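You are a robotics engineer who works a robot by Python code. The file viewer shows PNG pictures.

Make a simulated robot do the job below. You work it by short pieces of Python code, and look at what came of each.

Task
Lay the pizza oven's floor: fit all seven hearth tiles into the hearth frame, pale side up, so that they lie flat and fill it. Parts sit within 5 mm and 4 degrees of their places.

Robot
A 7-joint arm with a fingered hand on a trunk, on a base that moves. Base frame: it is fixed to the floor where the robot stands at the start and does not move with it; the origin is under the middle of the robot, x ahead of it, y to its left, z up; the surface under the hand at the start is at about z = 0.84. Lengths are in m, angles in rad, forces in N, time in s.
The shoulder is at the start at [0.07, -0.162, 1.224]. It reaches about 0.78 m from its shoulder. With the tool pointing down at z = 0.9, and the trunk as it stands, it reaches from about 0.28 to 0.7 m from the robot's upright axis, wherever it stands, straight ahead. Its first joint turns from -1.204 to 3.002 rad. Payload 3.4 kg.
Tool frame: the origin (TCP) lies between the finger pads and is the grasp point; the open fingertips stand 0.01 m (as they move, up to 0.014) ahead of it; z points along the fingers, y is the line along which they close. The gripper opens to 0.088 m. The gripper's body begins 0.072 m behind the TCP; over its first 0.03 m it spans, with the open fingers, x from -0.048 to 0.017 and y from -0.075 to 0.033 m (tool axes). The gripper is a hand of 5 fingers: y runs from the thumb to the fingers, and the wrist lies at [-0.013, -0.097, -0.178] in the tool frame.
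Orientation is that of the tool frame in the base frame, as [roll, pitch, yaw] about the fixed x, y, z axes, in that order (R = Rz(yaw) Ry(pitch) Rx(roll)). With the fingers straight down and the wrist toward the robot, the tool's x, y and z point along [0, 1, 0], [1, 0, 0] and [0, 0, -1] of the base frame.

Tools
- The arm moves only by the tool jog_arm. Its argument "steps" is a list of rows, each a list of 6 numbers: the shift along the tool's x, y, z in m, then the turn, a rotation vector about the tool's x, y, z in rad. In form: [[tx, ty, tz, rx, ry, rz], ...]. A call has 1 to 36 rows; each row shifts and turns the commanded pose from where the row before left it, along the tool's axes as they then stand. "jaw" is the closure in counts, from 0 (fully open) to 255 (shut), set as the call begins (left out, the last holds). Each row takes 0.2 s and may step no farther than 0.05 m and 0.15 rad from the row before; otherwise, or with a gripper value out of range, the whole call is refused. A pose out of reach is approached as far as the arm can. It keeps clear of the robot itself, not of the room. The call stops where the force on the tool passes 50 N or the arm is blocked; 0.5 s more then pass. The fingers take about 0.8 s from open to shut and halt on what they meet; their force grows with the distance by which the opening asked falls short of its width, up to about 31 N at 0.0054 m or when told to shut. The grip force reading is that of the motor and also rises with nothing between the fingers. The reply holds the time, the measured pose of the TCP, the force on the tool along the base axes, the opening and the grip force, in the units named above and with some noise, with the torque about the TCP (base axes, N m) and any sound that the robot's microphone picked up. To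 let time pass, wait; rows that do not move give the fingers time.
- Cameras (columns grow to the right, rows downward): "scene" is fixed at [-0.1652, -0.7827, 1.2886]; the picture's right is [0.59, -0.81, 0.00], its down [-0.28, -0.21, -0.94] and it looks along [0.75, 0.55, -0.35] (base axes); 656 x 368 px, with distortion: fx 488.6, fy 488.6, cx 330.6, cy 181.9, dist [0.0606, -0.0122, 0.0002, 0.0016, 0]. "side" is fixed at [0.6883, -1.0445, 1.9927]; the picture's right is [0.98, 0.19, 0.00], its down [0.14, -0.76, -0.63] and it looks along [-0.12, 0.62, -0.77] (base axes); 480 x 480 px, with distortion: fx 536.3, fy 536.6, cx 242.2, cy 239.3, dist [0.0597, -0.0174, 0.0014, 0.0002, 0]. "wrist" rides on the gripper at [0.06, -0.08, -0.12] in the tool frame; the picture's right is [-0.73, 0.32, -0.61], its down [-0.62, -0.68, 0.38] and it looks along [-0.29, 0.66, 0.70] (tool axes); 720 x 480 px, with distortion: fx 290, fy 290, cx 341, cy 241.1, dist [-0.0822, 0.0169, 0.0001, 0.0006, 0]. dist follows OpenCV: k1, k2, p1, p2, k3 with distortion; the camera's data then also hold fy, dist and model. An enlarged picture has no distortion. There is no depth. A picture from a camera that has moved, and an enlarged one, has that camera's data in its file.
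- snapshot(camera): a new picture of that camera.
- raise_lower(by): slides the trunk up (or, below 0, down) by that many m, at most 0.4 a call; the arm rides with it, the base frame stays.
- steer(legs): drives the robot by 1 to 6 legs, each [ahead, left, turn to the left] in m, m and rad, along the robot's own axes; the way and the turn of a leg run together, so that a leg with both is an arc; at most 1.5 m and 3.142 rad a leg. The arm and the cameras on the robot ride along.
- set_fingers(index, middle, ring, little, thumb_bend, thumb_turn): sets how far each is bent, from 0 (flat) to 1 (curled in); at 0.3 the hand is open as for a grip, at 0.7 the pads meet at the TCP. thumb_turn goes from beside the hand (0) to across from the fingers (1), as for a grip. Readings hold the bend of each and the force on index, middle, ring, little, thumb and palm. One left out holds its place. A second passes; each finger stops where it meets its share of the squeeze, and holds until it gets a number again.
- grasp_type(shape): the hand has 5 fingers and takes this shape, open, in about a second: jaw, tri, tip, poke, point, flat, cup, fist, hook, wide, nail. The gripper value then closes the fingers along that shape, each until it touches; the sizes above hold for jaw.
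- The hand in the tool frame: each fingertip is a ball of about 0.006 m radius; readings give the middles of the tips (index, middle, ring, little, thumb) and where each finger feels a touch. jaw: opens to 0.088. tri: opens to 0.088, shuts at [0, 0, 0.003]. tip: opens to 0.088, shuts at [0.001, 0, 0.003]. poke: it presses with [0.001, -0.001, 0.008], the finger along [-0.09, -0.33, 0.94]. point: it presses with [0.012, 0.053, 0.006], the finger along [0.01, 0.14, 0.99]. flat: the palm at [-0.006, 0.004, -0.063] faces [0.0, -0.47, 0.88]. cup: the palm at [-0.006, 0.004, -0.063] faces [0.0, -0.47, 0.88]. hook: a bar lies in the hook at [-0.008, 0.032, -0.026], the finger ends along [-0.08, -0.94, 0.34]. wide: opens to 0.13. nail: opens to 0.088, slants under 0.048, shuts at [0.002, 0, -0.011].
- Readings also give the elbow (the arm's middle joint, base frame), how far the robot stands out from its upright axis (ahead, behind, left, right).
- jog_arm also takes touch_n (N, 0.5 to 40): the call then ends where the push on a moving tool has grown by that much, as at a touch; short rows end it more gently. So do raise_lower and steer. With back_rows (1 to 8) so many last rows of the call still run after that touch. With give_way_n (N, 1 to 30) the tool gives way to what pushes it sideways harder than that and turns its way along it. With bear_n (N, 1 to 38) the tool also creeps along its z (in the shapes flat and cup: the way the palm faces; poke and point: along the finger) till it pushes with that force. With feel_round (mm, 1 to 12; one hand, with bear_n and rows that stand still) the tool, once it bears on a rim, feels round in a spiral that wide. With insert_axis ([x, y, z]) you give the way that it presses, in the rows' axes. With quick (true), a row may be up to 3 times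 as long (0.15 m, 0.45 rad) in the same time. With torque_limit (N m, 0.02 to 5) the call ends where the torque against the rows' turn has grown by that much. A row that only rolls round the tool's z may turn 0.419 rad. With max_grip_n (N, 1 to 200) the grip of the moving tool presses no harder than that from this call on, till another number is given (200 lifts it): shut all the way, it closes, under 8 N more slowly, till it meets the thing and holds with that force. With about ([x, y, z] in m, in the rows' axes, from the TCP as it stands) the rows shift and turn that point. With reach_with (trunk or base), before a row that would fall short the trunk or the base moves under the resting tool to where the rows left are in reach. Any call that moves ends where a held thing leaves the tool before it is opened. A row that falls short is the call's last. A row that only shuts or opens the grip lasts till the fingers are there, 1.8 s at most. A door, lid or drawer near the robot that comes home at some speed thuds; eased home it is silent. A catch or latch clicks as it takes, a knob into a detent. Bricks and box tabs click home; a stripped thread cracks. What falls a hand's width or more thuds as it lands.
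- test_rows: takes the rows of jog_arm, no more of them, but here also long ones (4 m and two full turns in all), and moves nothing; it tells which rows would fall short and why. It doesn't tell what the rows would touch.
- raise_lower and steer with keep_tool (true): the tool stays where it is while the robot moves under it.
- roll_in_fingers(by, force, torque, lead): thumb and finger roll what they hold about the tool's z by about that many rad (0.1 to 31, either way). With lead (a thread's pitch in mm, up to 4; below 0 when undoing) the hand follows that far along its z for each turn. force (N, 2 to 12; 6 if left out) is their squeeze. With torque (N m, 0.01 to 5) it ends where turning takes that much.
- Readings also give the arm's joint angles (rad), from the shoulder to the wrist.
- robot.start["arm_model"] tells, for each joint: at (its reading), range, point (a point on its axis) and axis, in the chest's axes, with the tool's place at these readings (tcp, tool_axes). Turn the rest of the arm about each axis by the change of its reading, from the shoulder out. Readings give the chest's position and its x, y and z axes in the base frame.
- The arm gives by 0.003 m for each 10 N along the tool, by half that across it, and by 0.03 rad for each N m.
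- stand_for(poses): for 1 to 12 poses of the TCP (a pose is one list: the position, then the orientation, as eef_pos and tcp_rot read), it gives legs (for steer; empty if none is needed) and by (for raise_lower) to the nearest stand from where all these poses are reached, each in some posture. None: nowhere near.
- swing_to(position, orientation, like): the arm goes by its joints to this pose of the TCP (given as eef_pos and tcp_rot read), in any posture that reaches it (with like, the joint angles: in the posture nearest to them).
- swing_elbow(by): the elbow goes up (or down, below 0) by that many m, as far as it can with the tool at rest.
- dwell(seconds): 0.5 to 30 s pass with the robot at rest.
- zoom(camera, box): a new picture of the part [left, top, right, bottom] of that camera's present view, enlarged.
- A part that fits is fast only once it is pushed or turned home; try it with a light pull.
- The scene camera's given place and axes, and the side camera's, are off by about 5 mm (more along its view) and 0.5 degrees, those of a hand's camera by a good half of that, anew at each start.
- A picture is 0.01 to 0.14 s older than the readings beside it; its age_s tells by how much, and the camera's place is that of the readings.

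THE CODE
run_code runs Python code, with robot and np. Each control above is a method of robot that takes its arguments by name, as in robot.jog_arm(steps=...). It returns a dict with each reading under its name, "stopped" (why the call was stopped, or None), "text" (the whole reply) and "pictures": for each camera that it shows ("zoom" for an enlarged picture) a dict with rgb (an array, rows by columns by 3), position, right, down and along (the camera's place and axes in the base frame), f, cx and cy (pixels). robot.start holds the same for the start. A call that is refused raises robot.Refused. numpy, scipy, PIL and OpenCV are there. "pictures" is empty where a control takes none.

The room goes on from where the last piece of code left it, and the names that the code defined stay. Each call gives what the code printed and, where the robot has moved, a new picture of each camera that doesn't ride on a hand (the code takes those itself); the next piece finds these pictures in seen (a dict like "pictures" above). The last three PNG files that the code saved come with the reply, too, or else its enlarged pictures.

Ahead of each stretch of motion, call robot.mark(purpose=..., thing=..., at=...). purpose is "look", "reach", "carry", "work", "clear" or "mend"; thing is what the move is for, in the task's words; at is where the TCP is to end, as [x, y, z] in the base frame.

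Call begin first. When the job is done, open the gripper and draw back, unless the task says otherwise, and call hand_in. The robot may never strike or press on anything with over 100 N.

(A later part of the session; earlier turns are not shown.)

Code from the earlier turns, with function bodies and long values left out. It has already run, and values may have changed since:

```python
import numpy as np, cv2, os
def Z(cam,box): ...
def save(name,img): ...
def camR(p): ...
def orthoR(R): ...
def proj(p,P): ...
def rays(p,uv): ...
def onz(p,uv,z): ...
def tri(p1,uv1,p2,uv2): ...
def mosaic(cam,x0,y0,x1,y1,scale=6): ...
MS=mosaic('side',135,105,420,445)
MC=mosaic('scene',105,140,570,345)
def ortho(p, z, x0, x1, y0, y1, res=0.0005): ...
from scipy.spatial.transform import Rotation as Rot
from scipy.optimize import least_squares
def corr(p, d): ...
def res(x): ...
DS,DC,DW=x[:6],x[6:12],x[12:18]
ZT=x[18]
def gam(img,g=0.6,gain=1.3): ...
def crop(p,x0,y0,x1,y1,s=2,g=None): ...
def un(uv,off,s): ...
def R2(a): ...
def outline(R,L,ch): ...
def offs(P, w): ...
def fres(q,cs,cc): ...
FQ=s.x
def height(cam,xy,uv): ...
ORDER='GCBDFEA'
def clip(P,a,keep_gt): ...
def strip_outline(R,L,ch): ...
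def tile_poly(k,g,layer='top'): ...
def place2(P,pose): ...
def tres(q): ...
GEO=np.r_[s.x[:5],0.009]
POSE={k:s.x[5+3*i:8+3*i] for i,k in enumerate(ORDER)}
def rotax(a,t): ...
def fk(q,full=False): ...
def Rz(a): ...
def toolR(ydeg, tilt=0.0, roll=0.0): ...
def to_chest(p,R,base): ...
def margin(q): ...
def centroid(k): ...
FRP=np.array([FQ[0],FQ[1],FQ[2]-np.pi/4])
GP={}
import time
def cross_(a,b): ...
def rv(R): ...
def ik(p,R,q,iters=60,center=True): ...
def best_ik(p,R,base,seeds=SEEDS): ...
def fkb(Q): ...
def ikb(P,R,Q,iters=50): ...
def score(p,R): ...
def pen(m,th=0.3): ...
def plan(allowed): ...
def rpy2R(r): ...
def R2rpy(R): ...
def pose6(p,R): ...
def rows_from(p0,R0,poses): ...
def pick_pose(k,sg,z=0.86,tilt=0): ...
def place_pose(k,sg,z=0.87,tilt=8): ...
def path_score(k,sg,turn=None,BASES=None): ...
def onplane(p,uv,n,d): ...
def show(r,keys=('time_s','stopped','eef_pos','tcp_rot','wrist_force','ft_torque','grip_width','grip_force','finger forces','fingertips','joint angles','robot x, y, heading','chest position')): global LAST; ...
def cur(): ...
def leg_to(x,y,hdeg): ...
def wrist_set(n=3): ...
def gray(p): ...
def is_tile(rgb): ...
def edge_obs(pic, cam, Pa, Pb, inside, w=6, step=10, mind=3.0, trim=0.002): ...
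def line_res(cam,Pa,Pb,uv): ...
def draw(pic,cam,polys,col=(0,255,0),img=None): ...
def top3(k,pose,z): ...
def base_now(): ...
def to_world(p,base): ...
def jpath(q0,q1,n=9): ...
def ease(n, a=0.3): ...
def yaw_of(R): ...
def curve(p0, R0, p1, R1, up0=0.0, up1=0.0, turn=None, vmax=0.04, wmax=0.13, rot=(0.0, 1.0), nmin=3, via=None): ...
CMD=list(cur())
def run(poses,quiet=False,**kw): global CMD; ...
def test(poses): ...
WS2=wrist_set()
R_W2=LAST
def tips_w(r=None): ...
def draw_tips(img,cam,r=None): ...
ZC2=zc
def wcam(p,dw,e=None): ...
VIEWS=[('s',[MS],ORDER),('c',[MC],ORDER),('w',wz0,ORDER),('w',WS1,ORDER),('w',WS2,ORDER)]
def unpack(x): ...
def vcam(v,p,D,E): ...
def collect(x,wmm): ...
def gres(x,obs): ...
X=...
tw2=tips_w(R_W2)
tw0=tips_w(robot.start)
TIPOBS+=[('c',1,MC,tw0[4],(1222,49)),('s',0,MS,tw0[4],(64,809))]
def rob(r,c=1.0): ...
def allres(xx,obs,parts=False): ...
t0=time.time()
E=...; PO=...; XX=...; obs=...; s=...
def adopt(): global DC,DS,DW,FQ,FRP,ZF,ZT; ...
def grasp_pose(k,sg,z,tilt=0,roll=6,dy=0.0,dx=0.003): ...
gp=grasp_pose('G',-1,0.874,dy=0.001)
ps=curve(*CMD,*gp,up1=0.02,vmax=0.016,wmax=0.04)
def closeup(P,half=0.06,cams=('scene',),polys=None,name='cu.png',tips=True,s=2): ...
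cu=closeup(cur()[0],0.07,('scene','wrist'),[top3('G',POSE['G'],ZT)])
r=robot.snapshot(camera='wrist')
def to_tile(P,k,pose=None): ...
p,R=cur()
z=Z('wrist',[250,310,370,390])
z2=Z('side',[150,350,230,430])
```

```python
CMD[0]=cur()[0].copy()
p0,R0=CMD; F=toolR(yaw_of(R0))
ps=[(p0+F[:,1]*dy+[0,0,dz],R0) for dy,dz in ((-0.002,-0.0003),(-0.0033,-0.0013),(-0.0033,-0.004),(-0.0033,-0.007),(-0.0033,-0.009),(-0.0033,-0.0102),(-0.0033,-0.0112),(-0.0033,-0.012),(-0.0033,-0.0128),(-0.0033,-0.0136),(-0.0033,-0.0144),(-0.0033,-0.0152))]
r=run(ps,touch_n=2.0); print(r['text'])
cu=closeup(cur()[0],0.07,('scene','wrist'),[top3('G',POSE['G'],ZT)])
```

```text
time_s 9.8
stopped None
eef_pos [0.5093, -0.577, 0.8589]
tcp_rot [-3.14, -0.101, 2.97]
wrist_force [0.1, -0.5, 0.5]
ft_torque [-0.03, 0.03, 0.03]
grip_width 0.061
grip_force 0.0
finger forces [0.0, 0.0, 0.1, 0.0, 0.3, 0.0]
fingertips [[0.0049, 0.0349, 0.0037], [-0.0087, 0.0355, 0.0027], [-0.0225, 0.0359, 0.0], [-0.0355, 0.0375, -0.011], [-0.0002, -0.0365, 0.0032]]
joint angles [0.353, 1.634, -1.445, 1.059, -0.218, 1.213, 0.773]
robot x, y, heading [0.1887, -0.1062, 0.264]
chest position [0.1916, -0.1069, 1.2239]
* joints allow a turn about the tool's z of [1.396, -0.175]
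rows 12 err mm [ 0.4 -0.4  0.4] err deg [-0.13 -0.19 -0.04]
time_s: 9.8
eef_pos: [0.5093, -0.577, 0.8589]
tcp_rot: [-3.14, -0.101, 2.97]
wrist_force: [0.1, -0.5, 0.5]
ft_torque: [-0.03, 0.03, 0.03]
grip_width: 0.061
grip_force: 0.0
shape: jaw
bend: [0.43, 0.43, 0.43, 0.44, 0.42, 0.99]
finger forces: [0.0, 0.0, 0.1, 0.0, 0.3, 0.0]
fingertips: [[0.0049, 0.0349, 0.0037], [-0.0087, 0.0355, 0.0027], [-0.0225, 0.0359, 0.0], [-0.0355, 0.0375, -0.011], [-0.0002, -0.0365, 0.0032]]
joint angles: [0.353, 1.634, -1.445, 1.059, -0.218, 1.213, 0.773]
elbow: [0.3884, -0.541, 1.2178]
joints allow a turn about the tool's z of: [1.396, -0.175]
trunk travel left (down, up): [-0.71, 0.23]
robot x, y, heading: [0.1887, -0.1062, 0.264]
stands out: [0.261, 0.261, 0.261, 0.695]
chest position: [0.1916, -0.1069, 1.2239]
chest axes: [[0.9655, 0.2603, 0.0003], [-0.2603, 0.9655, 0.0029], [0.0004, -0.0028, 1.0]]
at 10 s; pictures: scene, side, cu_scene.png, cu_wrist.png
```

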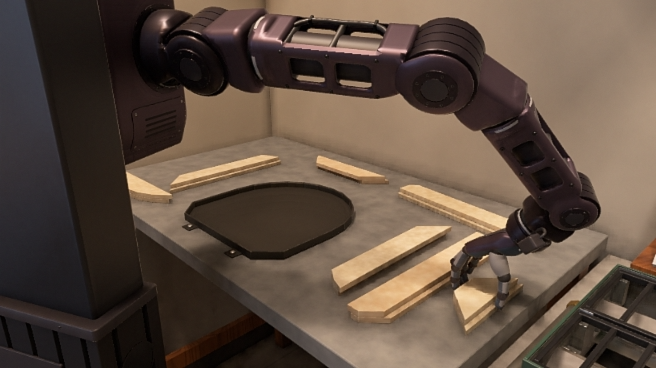

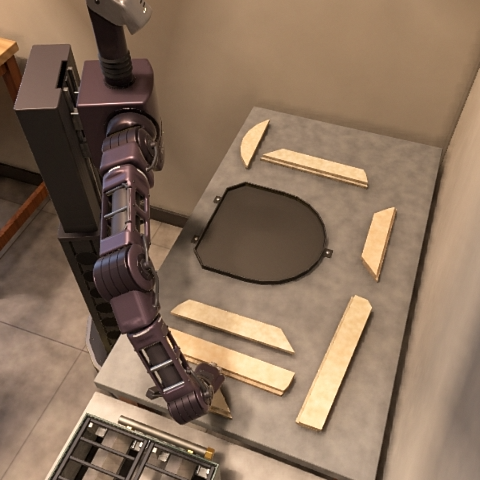

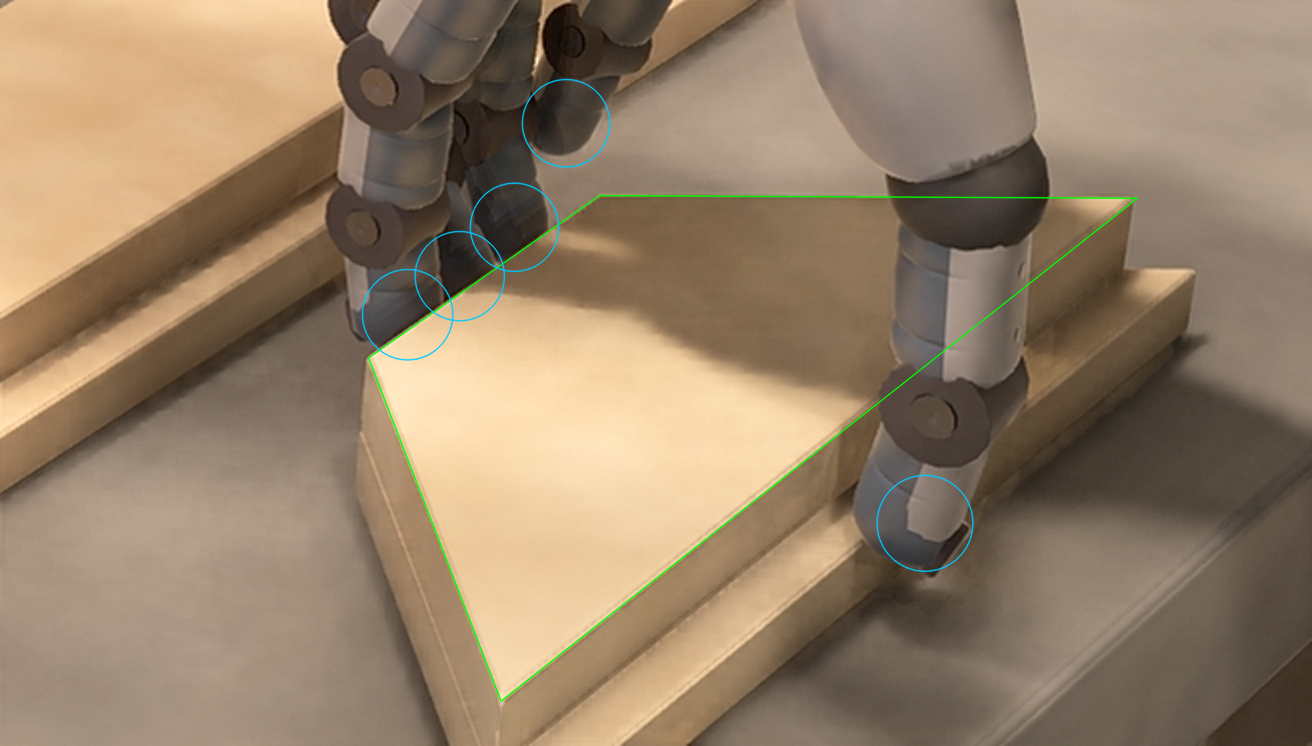

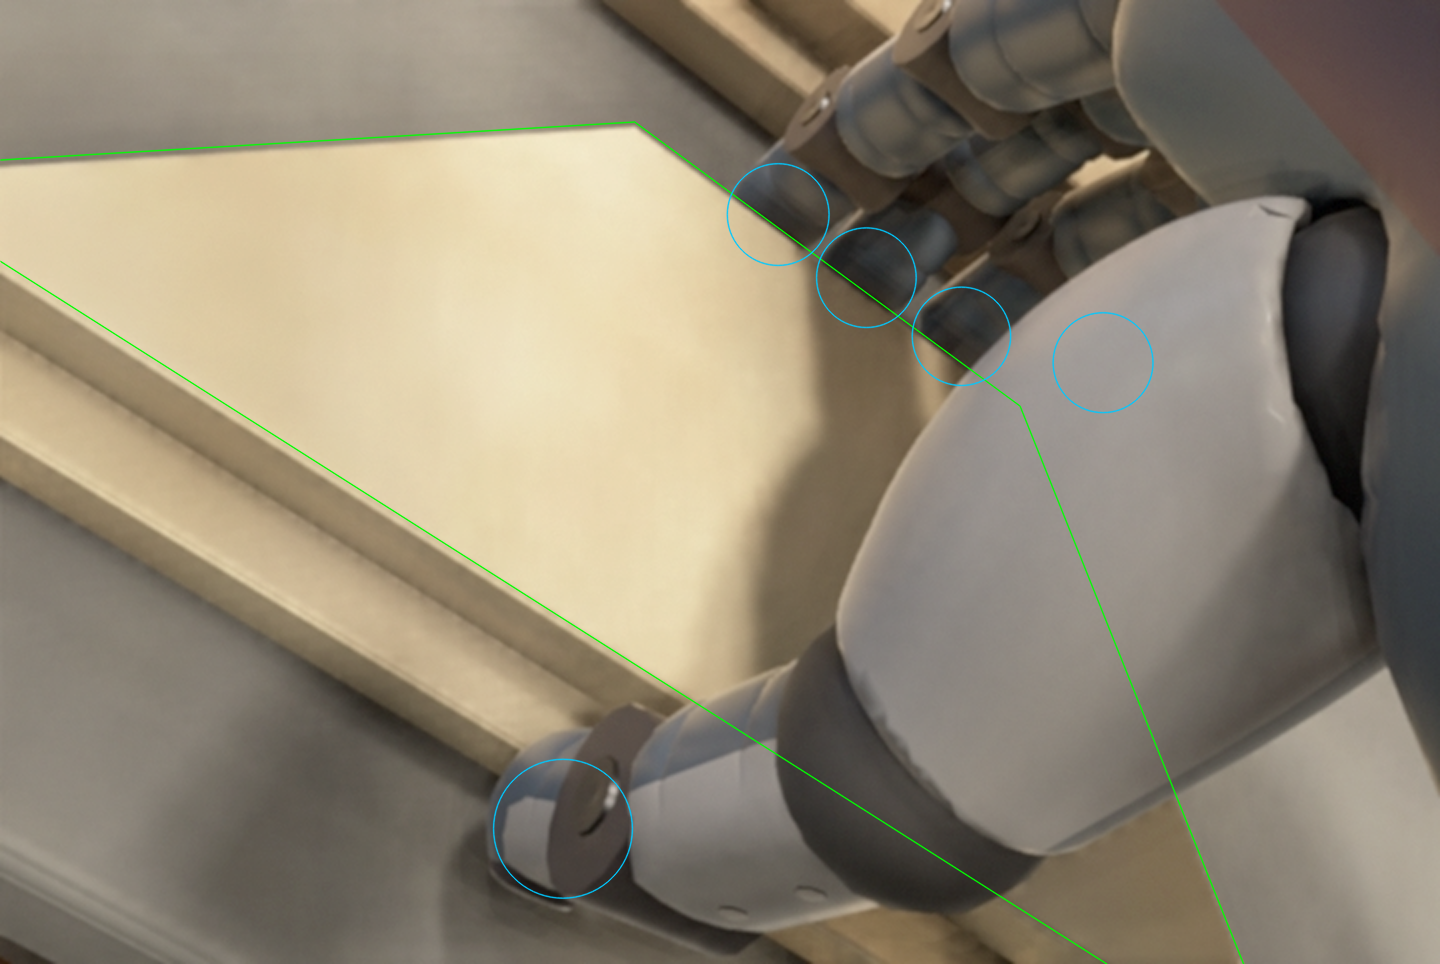

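```python
p,R=cur()
P,e=tri(corr(cu[0],DC),un((911,515),(0,0),2),corr(cu[1],DW),un((562,808),(0,0),2)); print(R.T@(P-p),e,to_tile(P,'G'))
p0,R0=CMD; F=toolR(yaw_of(R0))
tgt=np.r_[(p0+F[:,1]*0.001)[:2],0.8610]
r=run([(tgt,R0)],quiet=True)
r=run([(tgt,R0)]*5,jaw=255); print(r['text'])
cu=closeup(cur()[0],0.07,('scene','wrist'),[top3('G',POSE['G'],ZT)])
```

```text
[ 0.0011 -0.0353  0.0022] [-0.      0.0002  0.    ] [[-0.1339 -0.0027  0.8568]]
time_s 10.5
stopped None
eef_pos [0.5094, -0.5753, 0.8589]
wrist_force [-1.4, 0.2, 0.4]
grip_width 0.0609
joint angles [0.353, 1.642, -1.445, 1.077, -0.22, 1.204, 0.777]
* joints allow a turn about the tool's z of [1.396, -0.175]
rows 1 err mm [ 0.3  0.3 -2.1] err deg [-0.13 -0.19 -0.04]
time_s 12.2
stopped None
eef_pos [0.5103, -0.5759, 0.8607]
tcp_rot [-3.139, -0.101, 2.97]
wrist_force [0.6, -0.2, 0.9]
ft_torque [-0.03, 0.0, 0.02]
grip_width 0.0356
grip_force 30.8
finger forces [16.1, 9.4, 3.8, 0.0, 29.6, 0.0]
fingertips [[0.0045, 0.0282, 0.0033], [-0.0087, 0.0278, 0.0025], [-0.023, 0.029, 0.0003], [-0.036, 0.0229, -0.01], [0.0002, -0.0308, 0.0028]]
joint angles [0.354, 1.642, -1.443, 1.079, -0.222, 1.203, 0.778]
robot x, y, heading [0.1887, -0.1062, 0.264]
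chest position [0.1919, -0.107, 1.2238]
* mean force [0.1, -0.19, 0.27]
* touch [[0.0053, 0.0253, 0.0033], [-0.0094, 0.0252, 0.0025], [-0.0229, 0.0253, 0.0001], None, [-0.0021, -0.0307, 0.0061]]
* joints allow a turn about the tool's z of [1.396, -0.175]
rows 5 err mm [ 1.2 -0.3 -0.3] err deg [-0.18 -0.18 -0.03]
time_s: 12.2
eef_pos: [0.5103, -0.5759, 0.8607]
tcp_rot: [-3.139, -0.101, 2.97]
wrist_force: [0.6, -0.2, 0.9]
mean force: [0.1, -0.19, 0.27]
ft_torque: [-0.03, 0.0, 0.02]
grip_width: 0.0356
grip_force: 30.8
shape: jaw
bend: [0.5, 0.5, 0.5, 0.56, 0.55, 1.0]
finger forces: [16.1, 9.4, 3.8, 0.0, 29.6, 0.0]
fingertips: [[0.0045, 0.0282, 0.0033], [-0.0087, 0.0278, 0.0025], [-0.023, 0.029, 0.0003], [-0.036, 0.0229, -0.01], [0.0002, -0.0308, 0.0028]]
touch: [[0.0053, 0.0253, 0.0033], [-0.0094, 0.0252, 0.0025], [-0.0229, 0.0253, 0.0001], -, [-0.0021, -0.0307, 0.0061]]
joint angles: [0.354, 1.642, -1.443, 1.079, -0.222, 1.203, 0.778]
elbow: [0.3872, -0.5389, 1.2199]
joints allow a turn about the tool's z of: [1.396, -0.175]
trunk travel left (down, up): [-0.71, 0.23]
robot x, y, heading: [0.1887, -0.1062, 0.264]
stands out: [0.261, 0.261, 0.261, 0.694]
chest position: [0.1919, -0.107, 1.2238]
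chest axes: [[0.9655, 0.2603, 0.0002], [-0.2603, 0.9655, 0.003], [0.0006, -0.003, 1.0]]
at 12 s; pictures: scene, side, cu_scene.png, cu_wrist.png
```

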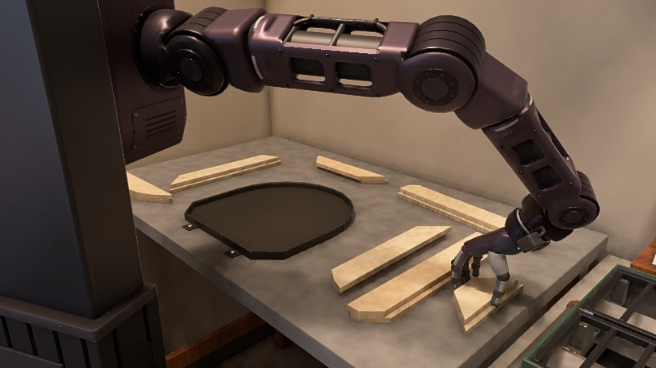

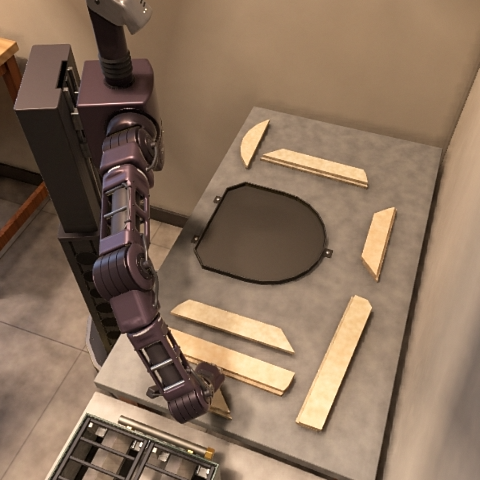

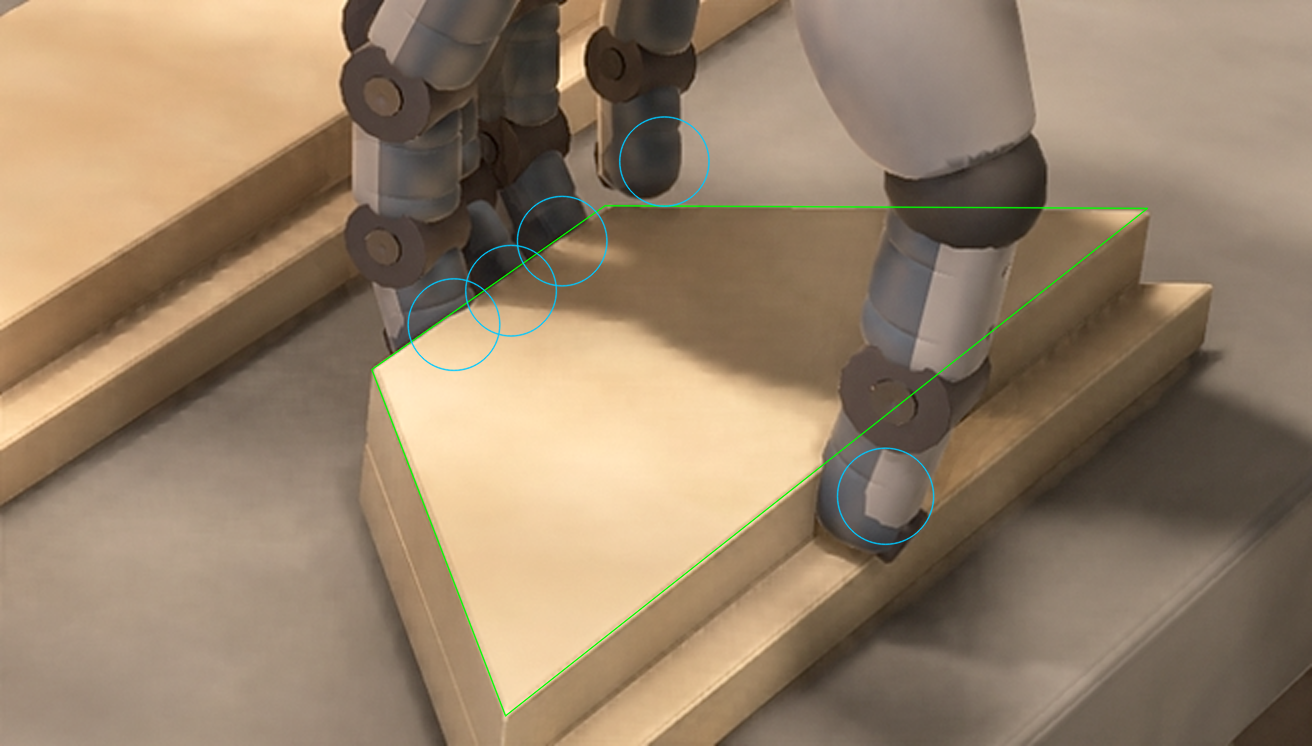

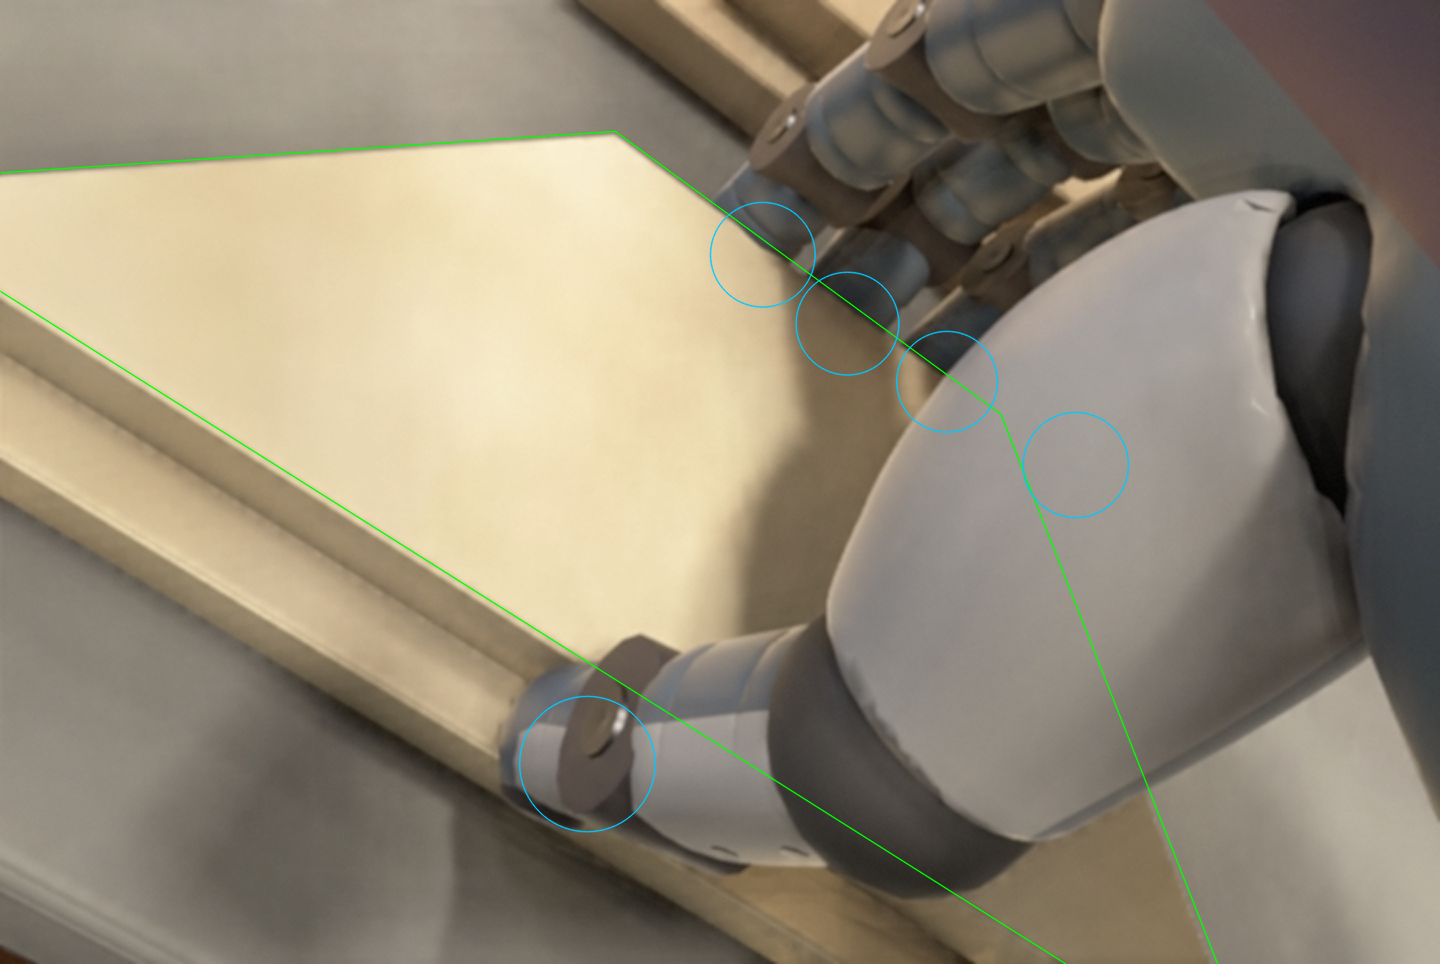

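```python
def H(p,R): T=np.eye(4); T[:3,:3]=R; T[:3,3]=p; return T
def Tpose(pose,z): return H([pose[0],pose[1],z],Rz(pose[2]))
def app(T,P): return np.atleast_2d(P)@T[:3,:3].T+T[:3,3]
def top_local(k): P=tile_poly(k,GEO); return np.c_[P,np.zeros(len(P))]
def zooms_for(P3,cams=('side','scene','wrist'),scale={'side':6,'scene':6,'wrist':3}):
    out=[]
    for cam in cams:
        if cam=='wrist': base=robot.snapshot(camera='wrist')['pictures']['wrist']; d=DW
        else: base=robot.start['pictures'][cam]; d=DS if cam=='side' else DC
        Hh,W=base['rgb'].shape[:2]; c=corr(base,d); bw,bh=W/scale[cam],Hh/scale[cam]
        Q=np.concatenate([P3+(np.roll(P3,-1,0)-P3)*f for f in np.linspace(0,1,20)]); Q=Q[(Q-c['position'])@c['along']>0.04]
        qq=(Q-c['position'])@camR(c).T; Q=Q[np.hypot(qq[:,0],qq[:,1])/qq[:,2]<1.7]
        uv=proj(c,Q); uv=uv[(uv[:,0]>0)&(uv[:,0]<W)&(uv[:,1]>0)&(uv[:,1]<Hh)]
        m=0.12
        while len(uv):
            a=uv[uv[:,0].argmin()]; near=uv[uv[:,0]<a[0]+bw*(1-2*m)]; near=near[np.abs(near[:,1]-a[1])<bh*(1-2*m)]
            best=None
            for t in np.linspace(a[1]-bh*(1-m),a[1]-bh*m,7):
                l=np.clip(a[0]-bw*m,0,W-bw); t=np.clip(t,0,Hh-bh)
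                ins=(uv[:,0]<=(l+bw*(1-m*0.8) if l+bw<W else W))&(uv[:,1]>=(t+bh*m*0.8 if t>0 else 0))&(uv[:,1]<=(t+bh*(1-m*0.8) if t+bh<Hh else Hh))
                if best is None or ins.sum()>best[0].sum(): best=(ins,l,t)
            ins,l,t=best; ins[uv[:,0].argmin()]=True; uv=uv[~ins]
            p=Z(cam,[int(l),int(t),int(l+bw),int(t+bh)]); p['cam']=cam; p['cc']=corr(p,d); out.append(p)
    return out
def fit_tile(k,T0,pics,wins=(3.0,1.6,1.0),flat=False,verbose=True,prior=(0.004,0.03)):
    PL=top_local(k); c=PL.mean(0); T=T0.copy()
    def TT(x):
        R=cv2.Rodrigues(x[3:6])[0]; return T0@H(c-R@c+x[:3],R)
    x=np.zeros(6)
    for wmm in wins:
        P=app(TT(x),PL); obs=[]
        for p in pics:
            cam=p['cc']
            for i in range(len(P)):
                a,b=P[i],P[(i+1)%len(P)]; dist=max(0.1,np.linalg.norm((a+b)/2-cam['position']))
                w=int(np.clip(round(wmm*1e-3*cam['f']/dist),2,18))
                n_=int(np.ceil(np.linalg.norm(b-a)/0.06))
                for j in range(n_):
                    a1,b1=a+(b-a)*j/n_,a+(b-a)*(j+1)/n_
                    ins=(a1+b1)/2+0.1*(P.mean(0)-(a1+b1)/2)
                    fr,uv=edge_obs(p,cam,a1,b1,ins,w=w,step=10,mind=2.5,trim=0.0015)
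                    if len(fr)>=2: obs.append((p,i,j/n_,(j+1)/n_,uv,((a1+b1)/2-cam['position'])@cam['along']/cam['f']*1000))
        def rr(x,raw=False):
            P=app(TT(x),PL); r=[]
            for p,i,f0,f1,uv,mm in obs:
                a,b=P[i],P[(i+1)%len(P)]; e=line_res(p['cc'],a+(b-a)*f0,a+(b-a)*f1,uv)*mm
                r.append(e if raw else rob(e/(0.6 if p['cam']=='wrist' else 0.3))/np.sqrt(max(1,len(uv)/4))*(0.5 if p['cam']=='wrist' else 1))
            if raw: return r
            pr=np.array([prior[0]]*3+[prior[1]]*3)
            if flat: pr[2]=1e-5; pr[3:5]=1e-5
            return np.concatenate(r+[x/pr])
        s=least_squares(rr,x,x_scale=0.001,max_nfev=30); x=s.x
    if verbose:
        raw=rr(x,True); sd=np.sqrt(np.diag(np.linalg.inv(s.jac.T@s.jac)))
        print(k,'shift mm',(x[:3]*1000).round(2),'turn deg',np.degrees(x[3:]).round(2),'sd',(sd[:3]*1000).round(2),np.degrees(sd[3:]).round(2))
        for cam in('side','scene','wrist'):
            e=[r for r,o in zip(raw,obs) if o[0]['cam']==cam]
            if e: e=np.concatenate(e); print('  ',cam,len(e),'median |res| mm',np.median(np.abs(e)).round(2),'edges',sorted({o[1] for o in obs if o[0]['cam']==cam}))
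    return TT(x)
def low_local(k,z): P=tile_poly(k,GEO,'low'); return np.c_[P,np.full(len(P),z)]
def sheet(pics,polys,name,cams=('side','scene'),maxn=6):
    ims=[]
    for p in pics:
        if p['cam'] not in cams: continue
        im=draw(p,p['cc'],polys,img=gam(p['rgb'],0.8,1.05)); pad=np.zeros((482,720 if 'wrist' in cams else 656,3),np.uint8); pad[:im.shape[0],:im.shape[1]]=im[:482]; ims.append(pad)
    ims=ims[:maxn]
    if len(ims)%2: ims.append(ims[0]*0)
    save(name,np.vstack([np.hstack(ims[i:i+2]) for i in range(0,len(ims),2)]))
def Ttool(): return H(*cur())
pics=zooms_for(top3('G',POSE['G'],ZT))
TG=fit_tile('G',Tpose(POSE['G'],ZT),pics)
HOLD=np.linalg.inv(Ttool())@TG
robot.mark(purpose='carry',thing='first hearth tile (small corner piece)',at=[float(v) for v in place_pose('G',-1,0.865)[0]])
p0,R0=CMD
r=run([(p0+[0,0,dz],R0) for dz in (0.003,0.009,0.016,0.02)])
pics=zooms_for(app(Ttool()@HOLD,top_local('G')))
T1=fit_tile('G',Ttool()@HOLD,pics)
sheet(pics,[app(T1,top_local('G'))],'s1.png',('side','scene','wrist'))
```

```text
G shift mm [ 0.49 -0.24  0.06] turn deg [ 0.13  0.27 -0.22] sd [0.1  0.33 0.18] [0.15 0.3  0.19]
   side 6 median |res| mm 0.01 edges [1]
   scene 46 median |res| mm 0.02 edges [0, 1, 2, 3]
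   wrist 127 median |res| mm 0.15 edges [0, 1, 2, 3]
time_s 13.4
stopped None
eef_pos [0.5097, -0.5768, 0.8805]
tcp_rot [-3.14, -0.101, 2.97]
wrist_force [-0.5, 0.6, -2.4]
ft_torque [0.04, -0.01, -0.01]
grip_width 0.0345
grip_force 31.1
finger forces [16.3, 9.3, 3.6, 0.0, 29.5, 0.0]
fingertips [[0.0045, 0.0282, 0.0033], [-0.0087, 0.0278, 0.0025], [-0.0235, 0.0274, -0.0002], [-0.036, 0.0229, -0.01], [0.0009, -0.0306, 0.0032]]
joint angles [0.358, 1.698, -1.424, 1.129, -0.234, 1.215, 0.803]
robot x, y, heading [0.1887, -0.1062, 0.264]
chest position [0.1918, -0.1073, 1.2238]
* touch [[0.0051, 0.0255, 0.0031], [-0.0094, 0.0249, 0.0038], [-0.023, 0.0236, -0.0004], None, [-0.0021, -0.0297, 0.0065]]
* joints allow a turn about the tool's z of [3.142, -0.175]
rows 4 err mm [ 0.6 -1.2 -0.5] err deg [-0.13 -0.19 -0.04]
G shift mm [-0.15  0.01  0.46] turn deg [ 0.29  0.09 -0.77] sd [0.11 0.27 0.18] [0.16 0.31 0.14]
   side 6 median |res| mm 0.08 edges [1, 2]
   scene 47 median |res| mm 0.03 edges [0, 1, 2, 3]
   wrist 111 median |res| mm 0.66 edges [0, 2, 3]
at 13 s; pictures: scene, side, s1.png
```

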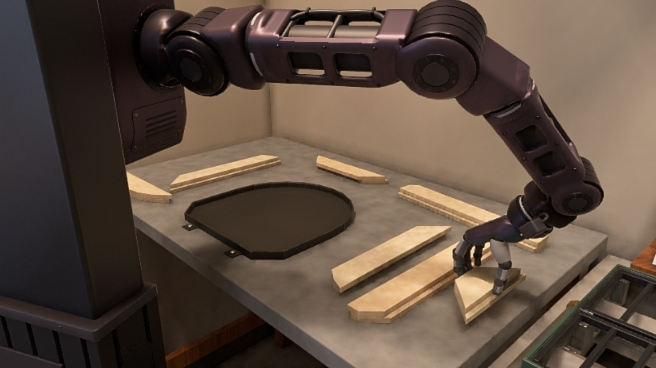

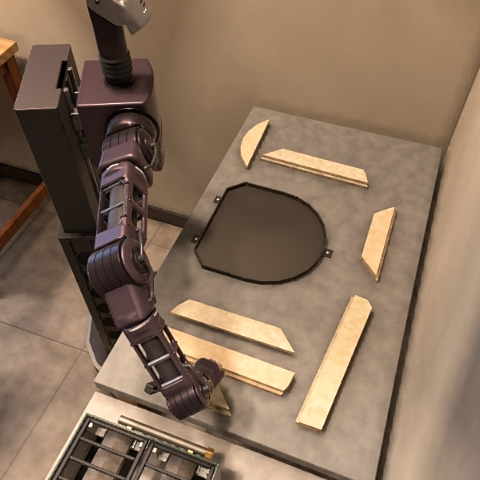

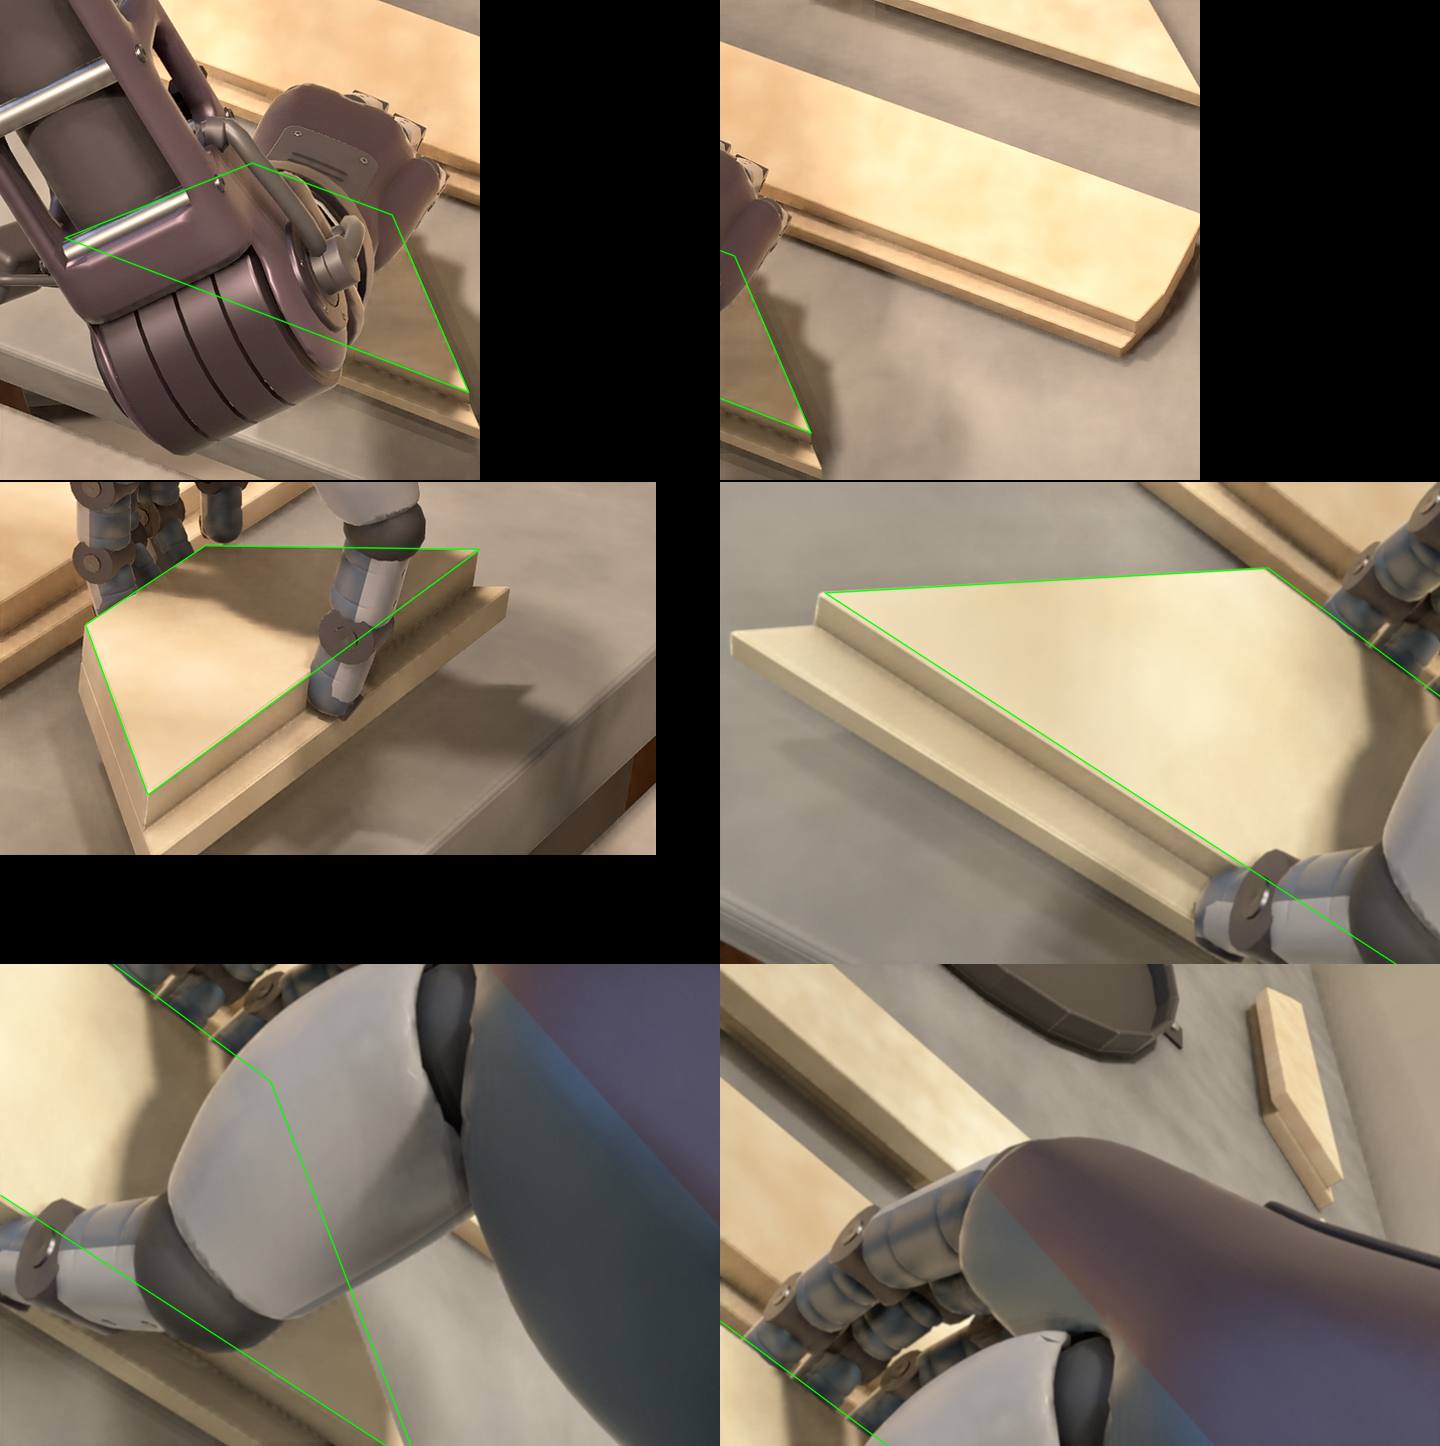

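```python
def is_tile(rgb):
    rgb=rgb.astype(float); r,b=rgb[...,0],rgb[...,2]
    return ((r>150)&(r-b>42))|((r>105)&(r>1.55*b))
def Tgoal(k,tilt=0.,ds=0.,dt=0.,dz=0.,dyaw=0.):
    smax=tile_poly(k,GEO,'low')[:,0].max(); piv=np.array([smax,GP[k][1],-0.02]); R=Rz(np.radians(dyaw))@rotax(np.array([0,1.,0]),np.radians(tilt))
    return Tpose(FRP,ZF+0.02)@H(piv-R@piv+[ds,dt,dz],R)
def pr(T): return T[:3,3].copy(),orthoR(T[:3,:3])
def in_frame(k,T,label=''):
    # offsets of a tile from its place, in the strip frame
    Tl=np.linalg.inv(Tpose(FRP,ZF+0.02))@T; L=low_local(k,-0.02); P=app(Tl,L); e=Rot.from_matrix(Tl[:3,:3]).as_euler('xyz',degrees=True)
    smax=L[:,0].max(); piv=np.array([smax,GP[k][1],-0.02]); d=(app(Tl,piv)[0]-piv)*1000
    print(label,k,'low edge off (s,t,z) mm',d.round(2),'pitch/tilt/yaw deg',e.round(2))
    return d,e
HOLD=np.linalg.inv(Ttool())@T1
tp=pr(Tgoal('G',5,dz=0.02)@np.linalg.inv(HOLD)); print(tp[0],R2rpy(tp[1]))
CMD[0]=cur()[0].copy()
ps=curve(*CMD,*tp,up0=0.05,up1=0.055,rot=(0.1,0.9)); test(ps); print(np.array([p for p,_ in ps]).round(3)[::2])
r=run(ps)
def frame3():
    Pi=outline(FQ[3],FQ[4],FQ[5]); Po=offs(Pi,FQ[6]); f=lambda P,z:np.c_[P@R2(FQ[2]).T+FQ[:2],np.full(len(P),z)]
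    return [f(Pi,FQ[7]),f(Po,FQ[8])]
def measure(k,T0=None,cams=('side','scene'),name='s1.png',extra=[],**kw):
    global pics
    T0=Ttool()@HOLD if T0 is None else T0
    pics=zooms_for(app(T0,top_local(k)),cams); T=fit_tile(k,T0,pics,**kw)
    sheet(pics,[app(T,top_local(k))]+extra,name,cams); in_frame(k,T); return T
T1=measure('G',cams=('side','scene','wrist'),extra=frame3())
```

```text
[0.4829 0.0381 0.8857] [ 3.0628 -0.1065 -2.5014]
22 max step 0.039 0.053 every row is in reach
[[ 0.51  -0.577  0.885]
 [ 0.509 -0.557  0.908]
 [ 0.506 -0.498  0.922]
 [ 0.503 -0.423  0.929]
 [ 0.5   -0.346  0.934]
 [ 0.496 -0.269  0.936]
 [ 0.493 -0.192  0.936]
 [ 0.49  -0.115  0.934]
 [ 0.486 -0.039  0.928]
 [ 0.484  0.02   0.914]
 [ 0.483  0.038  0.89 ]]
time_s 18.3
stopped None
eef_pos [0.4824, 0.0397, 0.8857]
tcp_rot [3.057, -0.103, -2.5]
wrist_force [0.6, -0.8, -2.7]
ft_torque [0.01, 0.0, 0.0]
grip_width 0.0347
grip_force 30.3
finger forces [16.1, 9.4, 4.3, 0.0, 30.4, 0.0]
fingertips [[0.0045, 0.0282, 0.0033], [-0.0087, 0.0278, 0.0025], [-0.0235, 0.0274, -0.0002], [-0.036, 0.0229, -0.01], [0.0004, -0.0299, 0.0029]]
joint angles [0.86, 0.461, -1.292, 1.885, -1.662, 1.164, 2.447]
robot x, y, heading [0.1887, -0.1062, 0.264]
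chest position [0.1916, -0.1058, 1.2236]
* touch [[0.0054, 0.0246, 0.0027], [-0.0085, 0.0249, 0.0032], [-0.0232, 0.0247, -0.0005], None, [-0.0002, -0.0272, 0.0028]]
* joints allow a turn about the tool's z of [0.524, -4.887]
rows 22 err mm [-0.5  1.6  0. ] err deg [0.38 0.04 0.04]
G shift mm [1.7  1.2  0.14] turn deg [-0.4   0.35  0.34] sd [0.21 0.21 0.3 ] [0.28 0.26 0.18]
   side 28 median |res| mm 0.04 edges [0, 2, 3]
   scene 25 median |res| mm 0.02 edges [0, 2, 3]
   wrist 86 median |res| mm 0.3 edges [0, 1, 2]
 G low edge off (s,t,z) mm [-0.14  1.81 19.64] pitch/tilt/yaw deg [-0.18  5.68  0.41]
at 18 s; pictures: scene, side, s1.png
```

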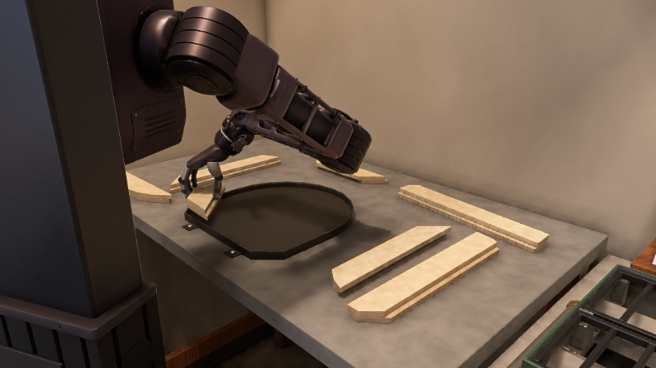

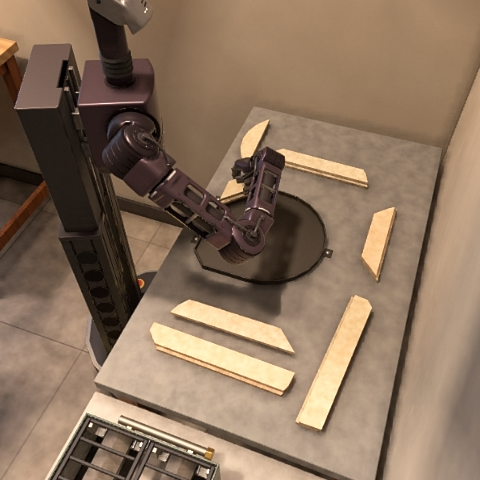

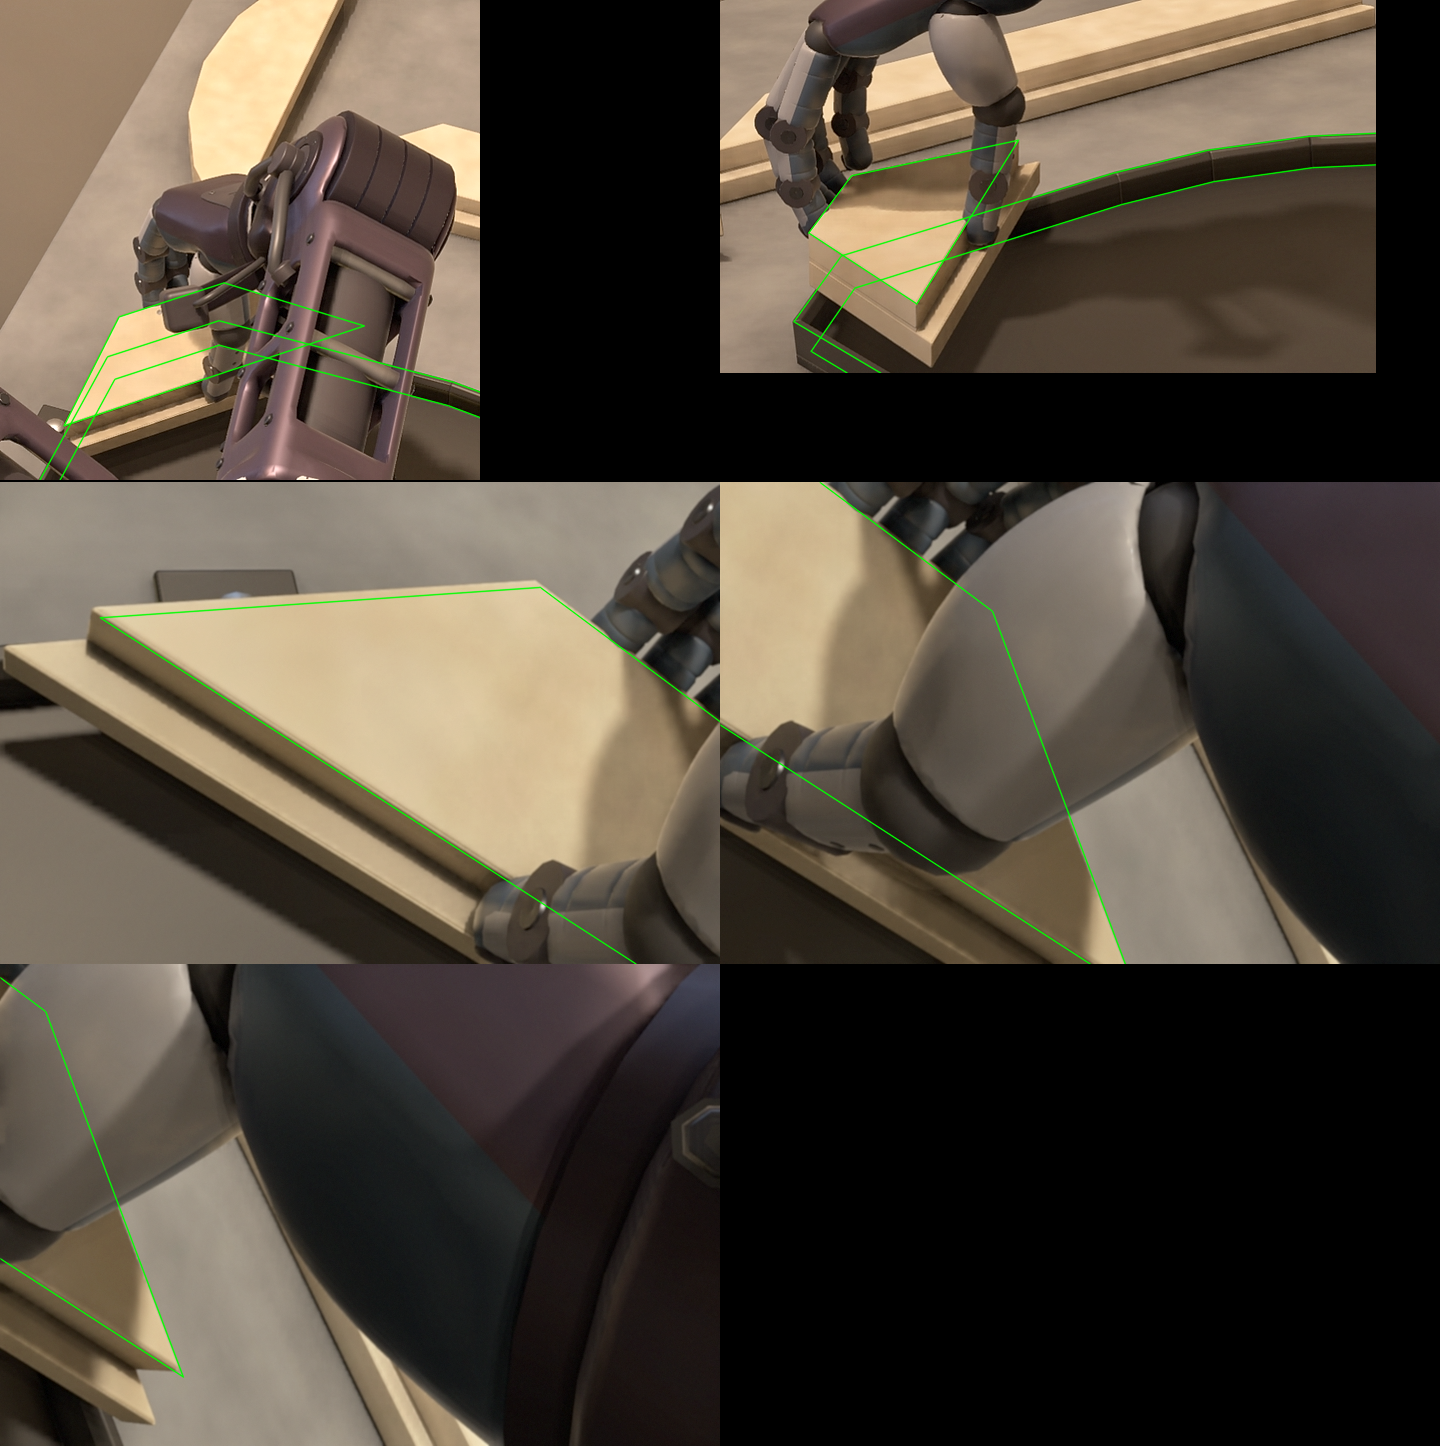

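```python
T1=fit_tile('G',T1,[p for p in pics if p['cam']!='wrist'],wins=(1.5,1.0)); in_frame('G',T1)
HOLD=np.linalg.inv(Ttool())@T1
def via_tile(Tmeas,goals):
    K=np.linalg.inv(Tmeas)@H(*CMD)
    return [pr(Tg@K) for Tg in goals]
goals=[Tgoal('G',5.3,ds=ds,dz=dz) for ds,dz in ((0.0006,0.018),(0.0007,0.015),(0.0006,0.012),(0.0004,0.009),(0.0002,0.006),(0,0.0035),(-0.0002,0.002),(-0.0003,0.001),(-0.0003,0.0),(-0.0003,-0.0008))]
ps=via_tile(T1,goals)
r=run(ps,touch_n=3.0)
T2=measure('G',extra=frame3())
```

```text
G shift mm [ 0.07 -0.03  0.11] turn deg [ 0.12 -0.07 -0.05] sd [0.23 0.22 0.39] [0.39 0.31 0.2 ]
   side 28 median |res| mm 0.03 edges [0, 2, 3]
   scene 26 median |res| mm 0.02 edges [0, 2, 3]
 G low edge off (s,t,z) mm [-0.02  1.8  19.78] pitch/tilt/yaw deg [-0.06  5.62  0.36]
time_s 21.1
stopped stopped in row 10: the force on the tool changed by as much as was asked; the commanded pose now lies on the row's line, as far along as the tool got
eef_pos [0.4824, 0.0386, 0.867]
tcp_rot [3.073, -0.102, -2.51]
wrist_force [0.8, 0.3, -1.4]
ft_torque [-0.09, 0.01, 0.01]
grip_width 0.0349
grip_force 31.1
finger forces [16.3, 9.6, 4.3, 0.1, 30.5, 0.1]
fingertips [[0.0045, 0.0282, 0.0033], [-0.0087, 0.0278, 0.0025], [-0.0235, 0.0274, -0.0002], [-0.036, 0.0229, -0.01], [0.0004, -0.0299, 0.0029]]
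joint angles [0.833, 0.452, -1.312, 1.854, -1.698, 1.145, 2.429]
robot x, y, heading [0.1887, -0.1062, 0.264]
chest position [0.1914, -0.1059, 1.2236]
* touch [[0.0042, 0.025, 0.0027], [-0.0086, 0.0245, 0.0027], [-0.0226, 0.0251, 0.0001], None, [0.0002, -0.0273, 0.0033]]
* joints allow a turn about the tool's z of [0.524, -4.887]
* stopped in row 10 the force on the tool changed by as much as was asked; the commanded pose now lies on the row's line, as far along as the tool got
rows 10 err mm [1.  1.1 2.1] err deg [-0.1  -0.32 -0.07]
G shift mm [-1.37 -0.64 -0.77] turn deg [-0.   -0.24 -0.03] sd [0.23 0.22 0.39] [0.39 0.31 0.2 ]
   side 26 median |res| mm 0.03 edges [0, 2, 3]
   scene 26 median |res| mm 0.02 edges [0, 2, 3]
 G low edge off (s,t,z) mm [-0.12  0.28  1.07] pitch/tilt/yaw deg [ 0.01  4.47 -0.14]
at 21 s; pictures: scene, side, s1.png
```

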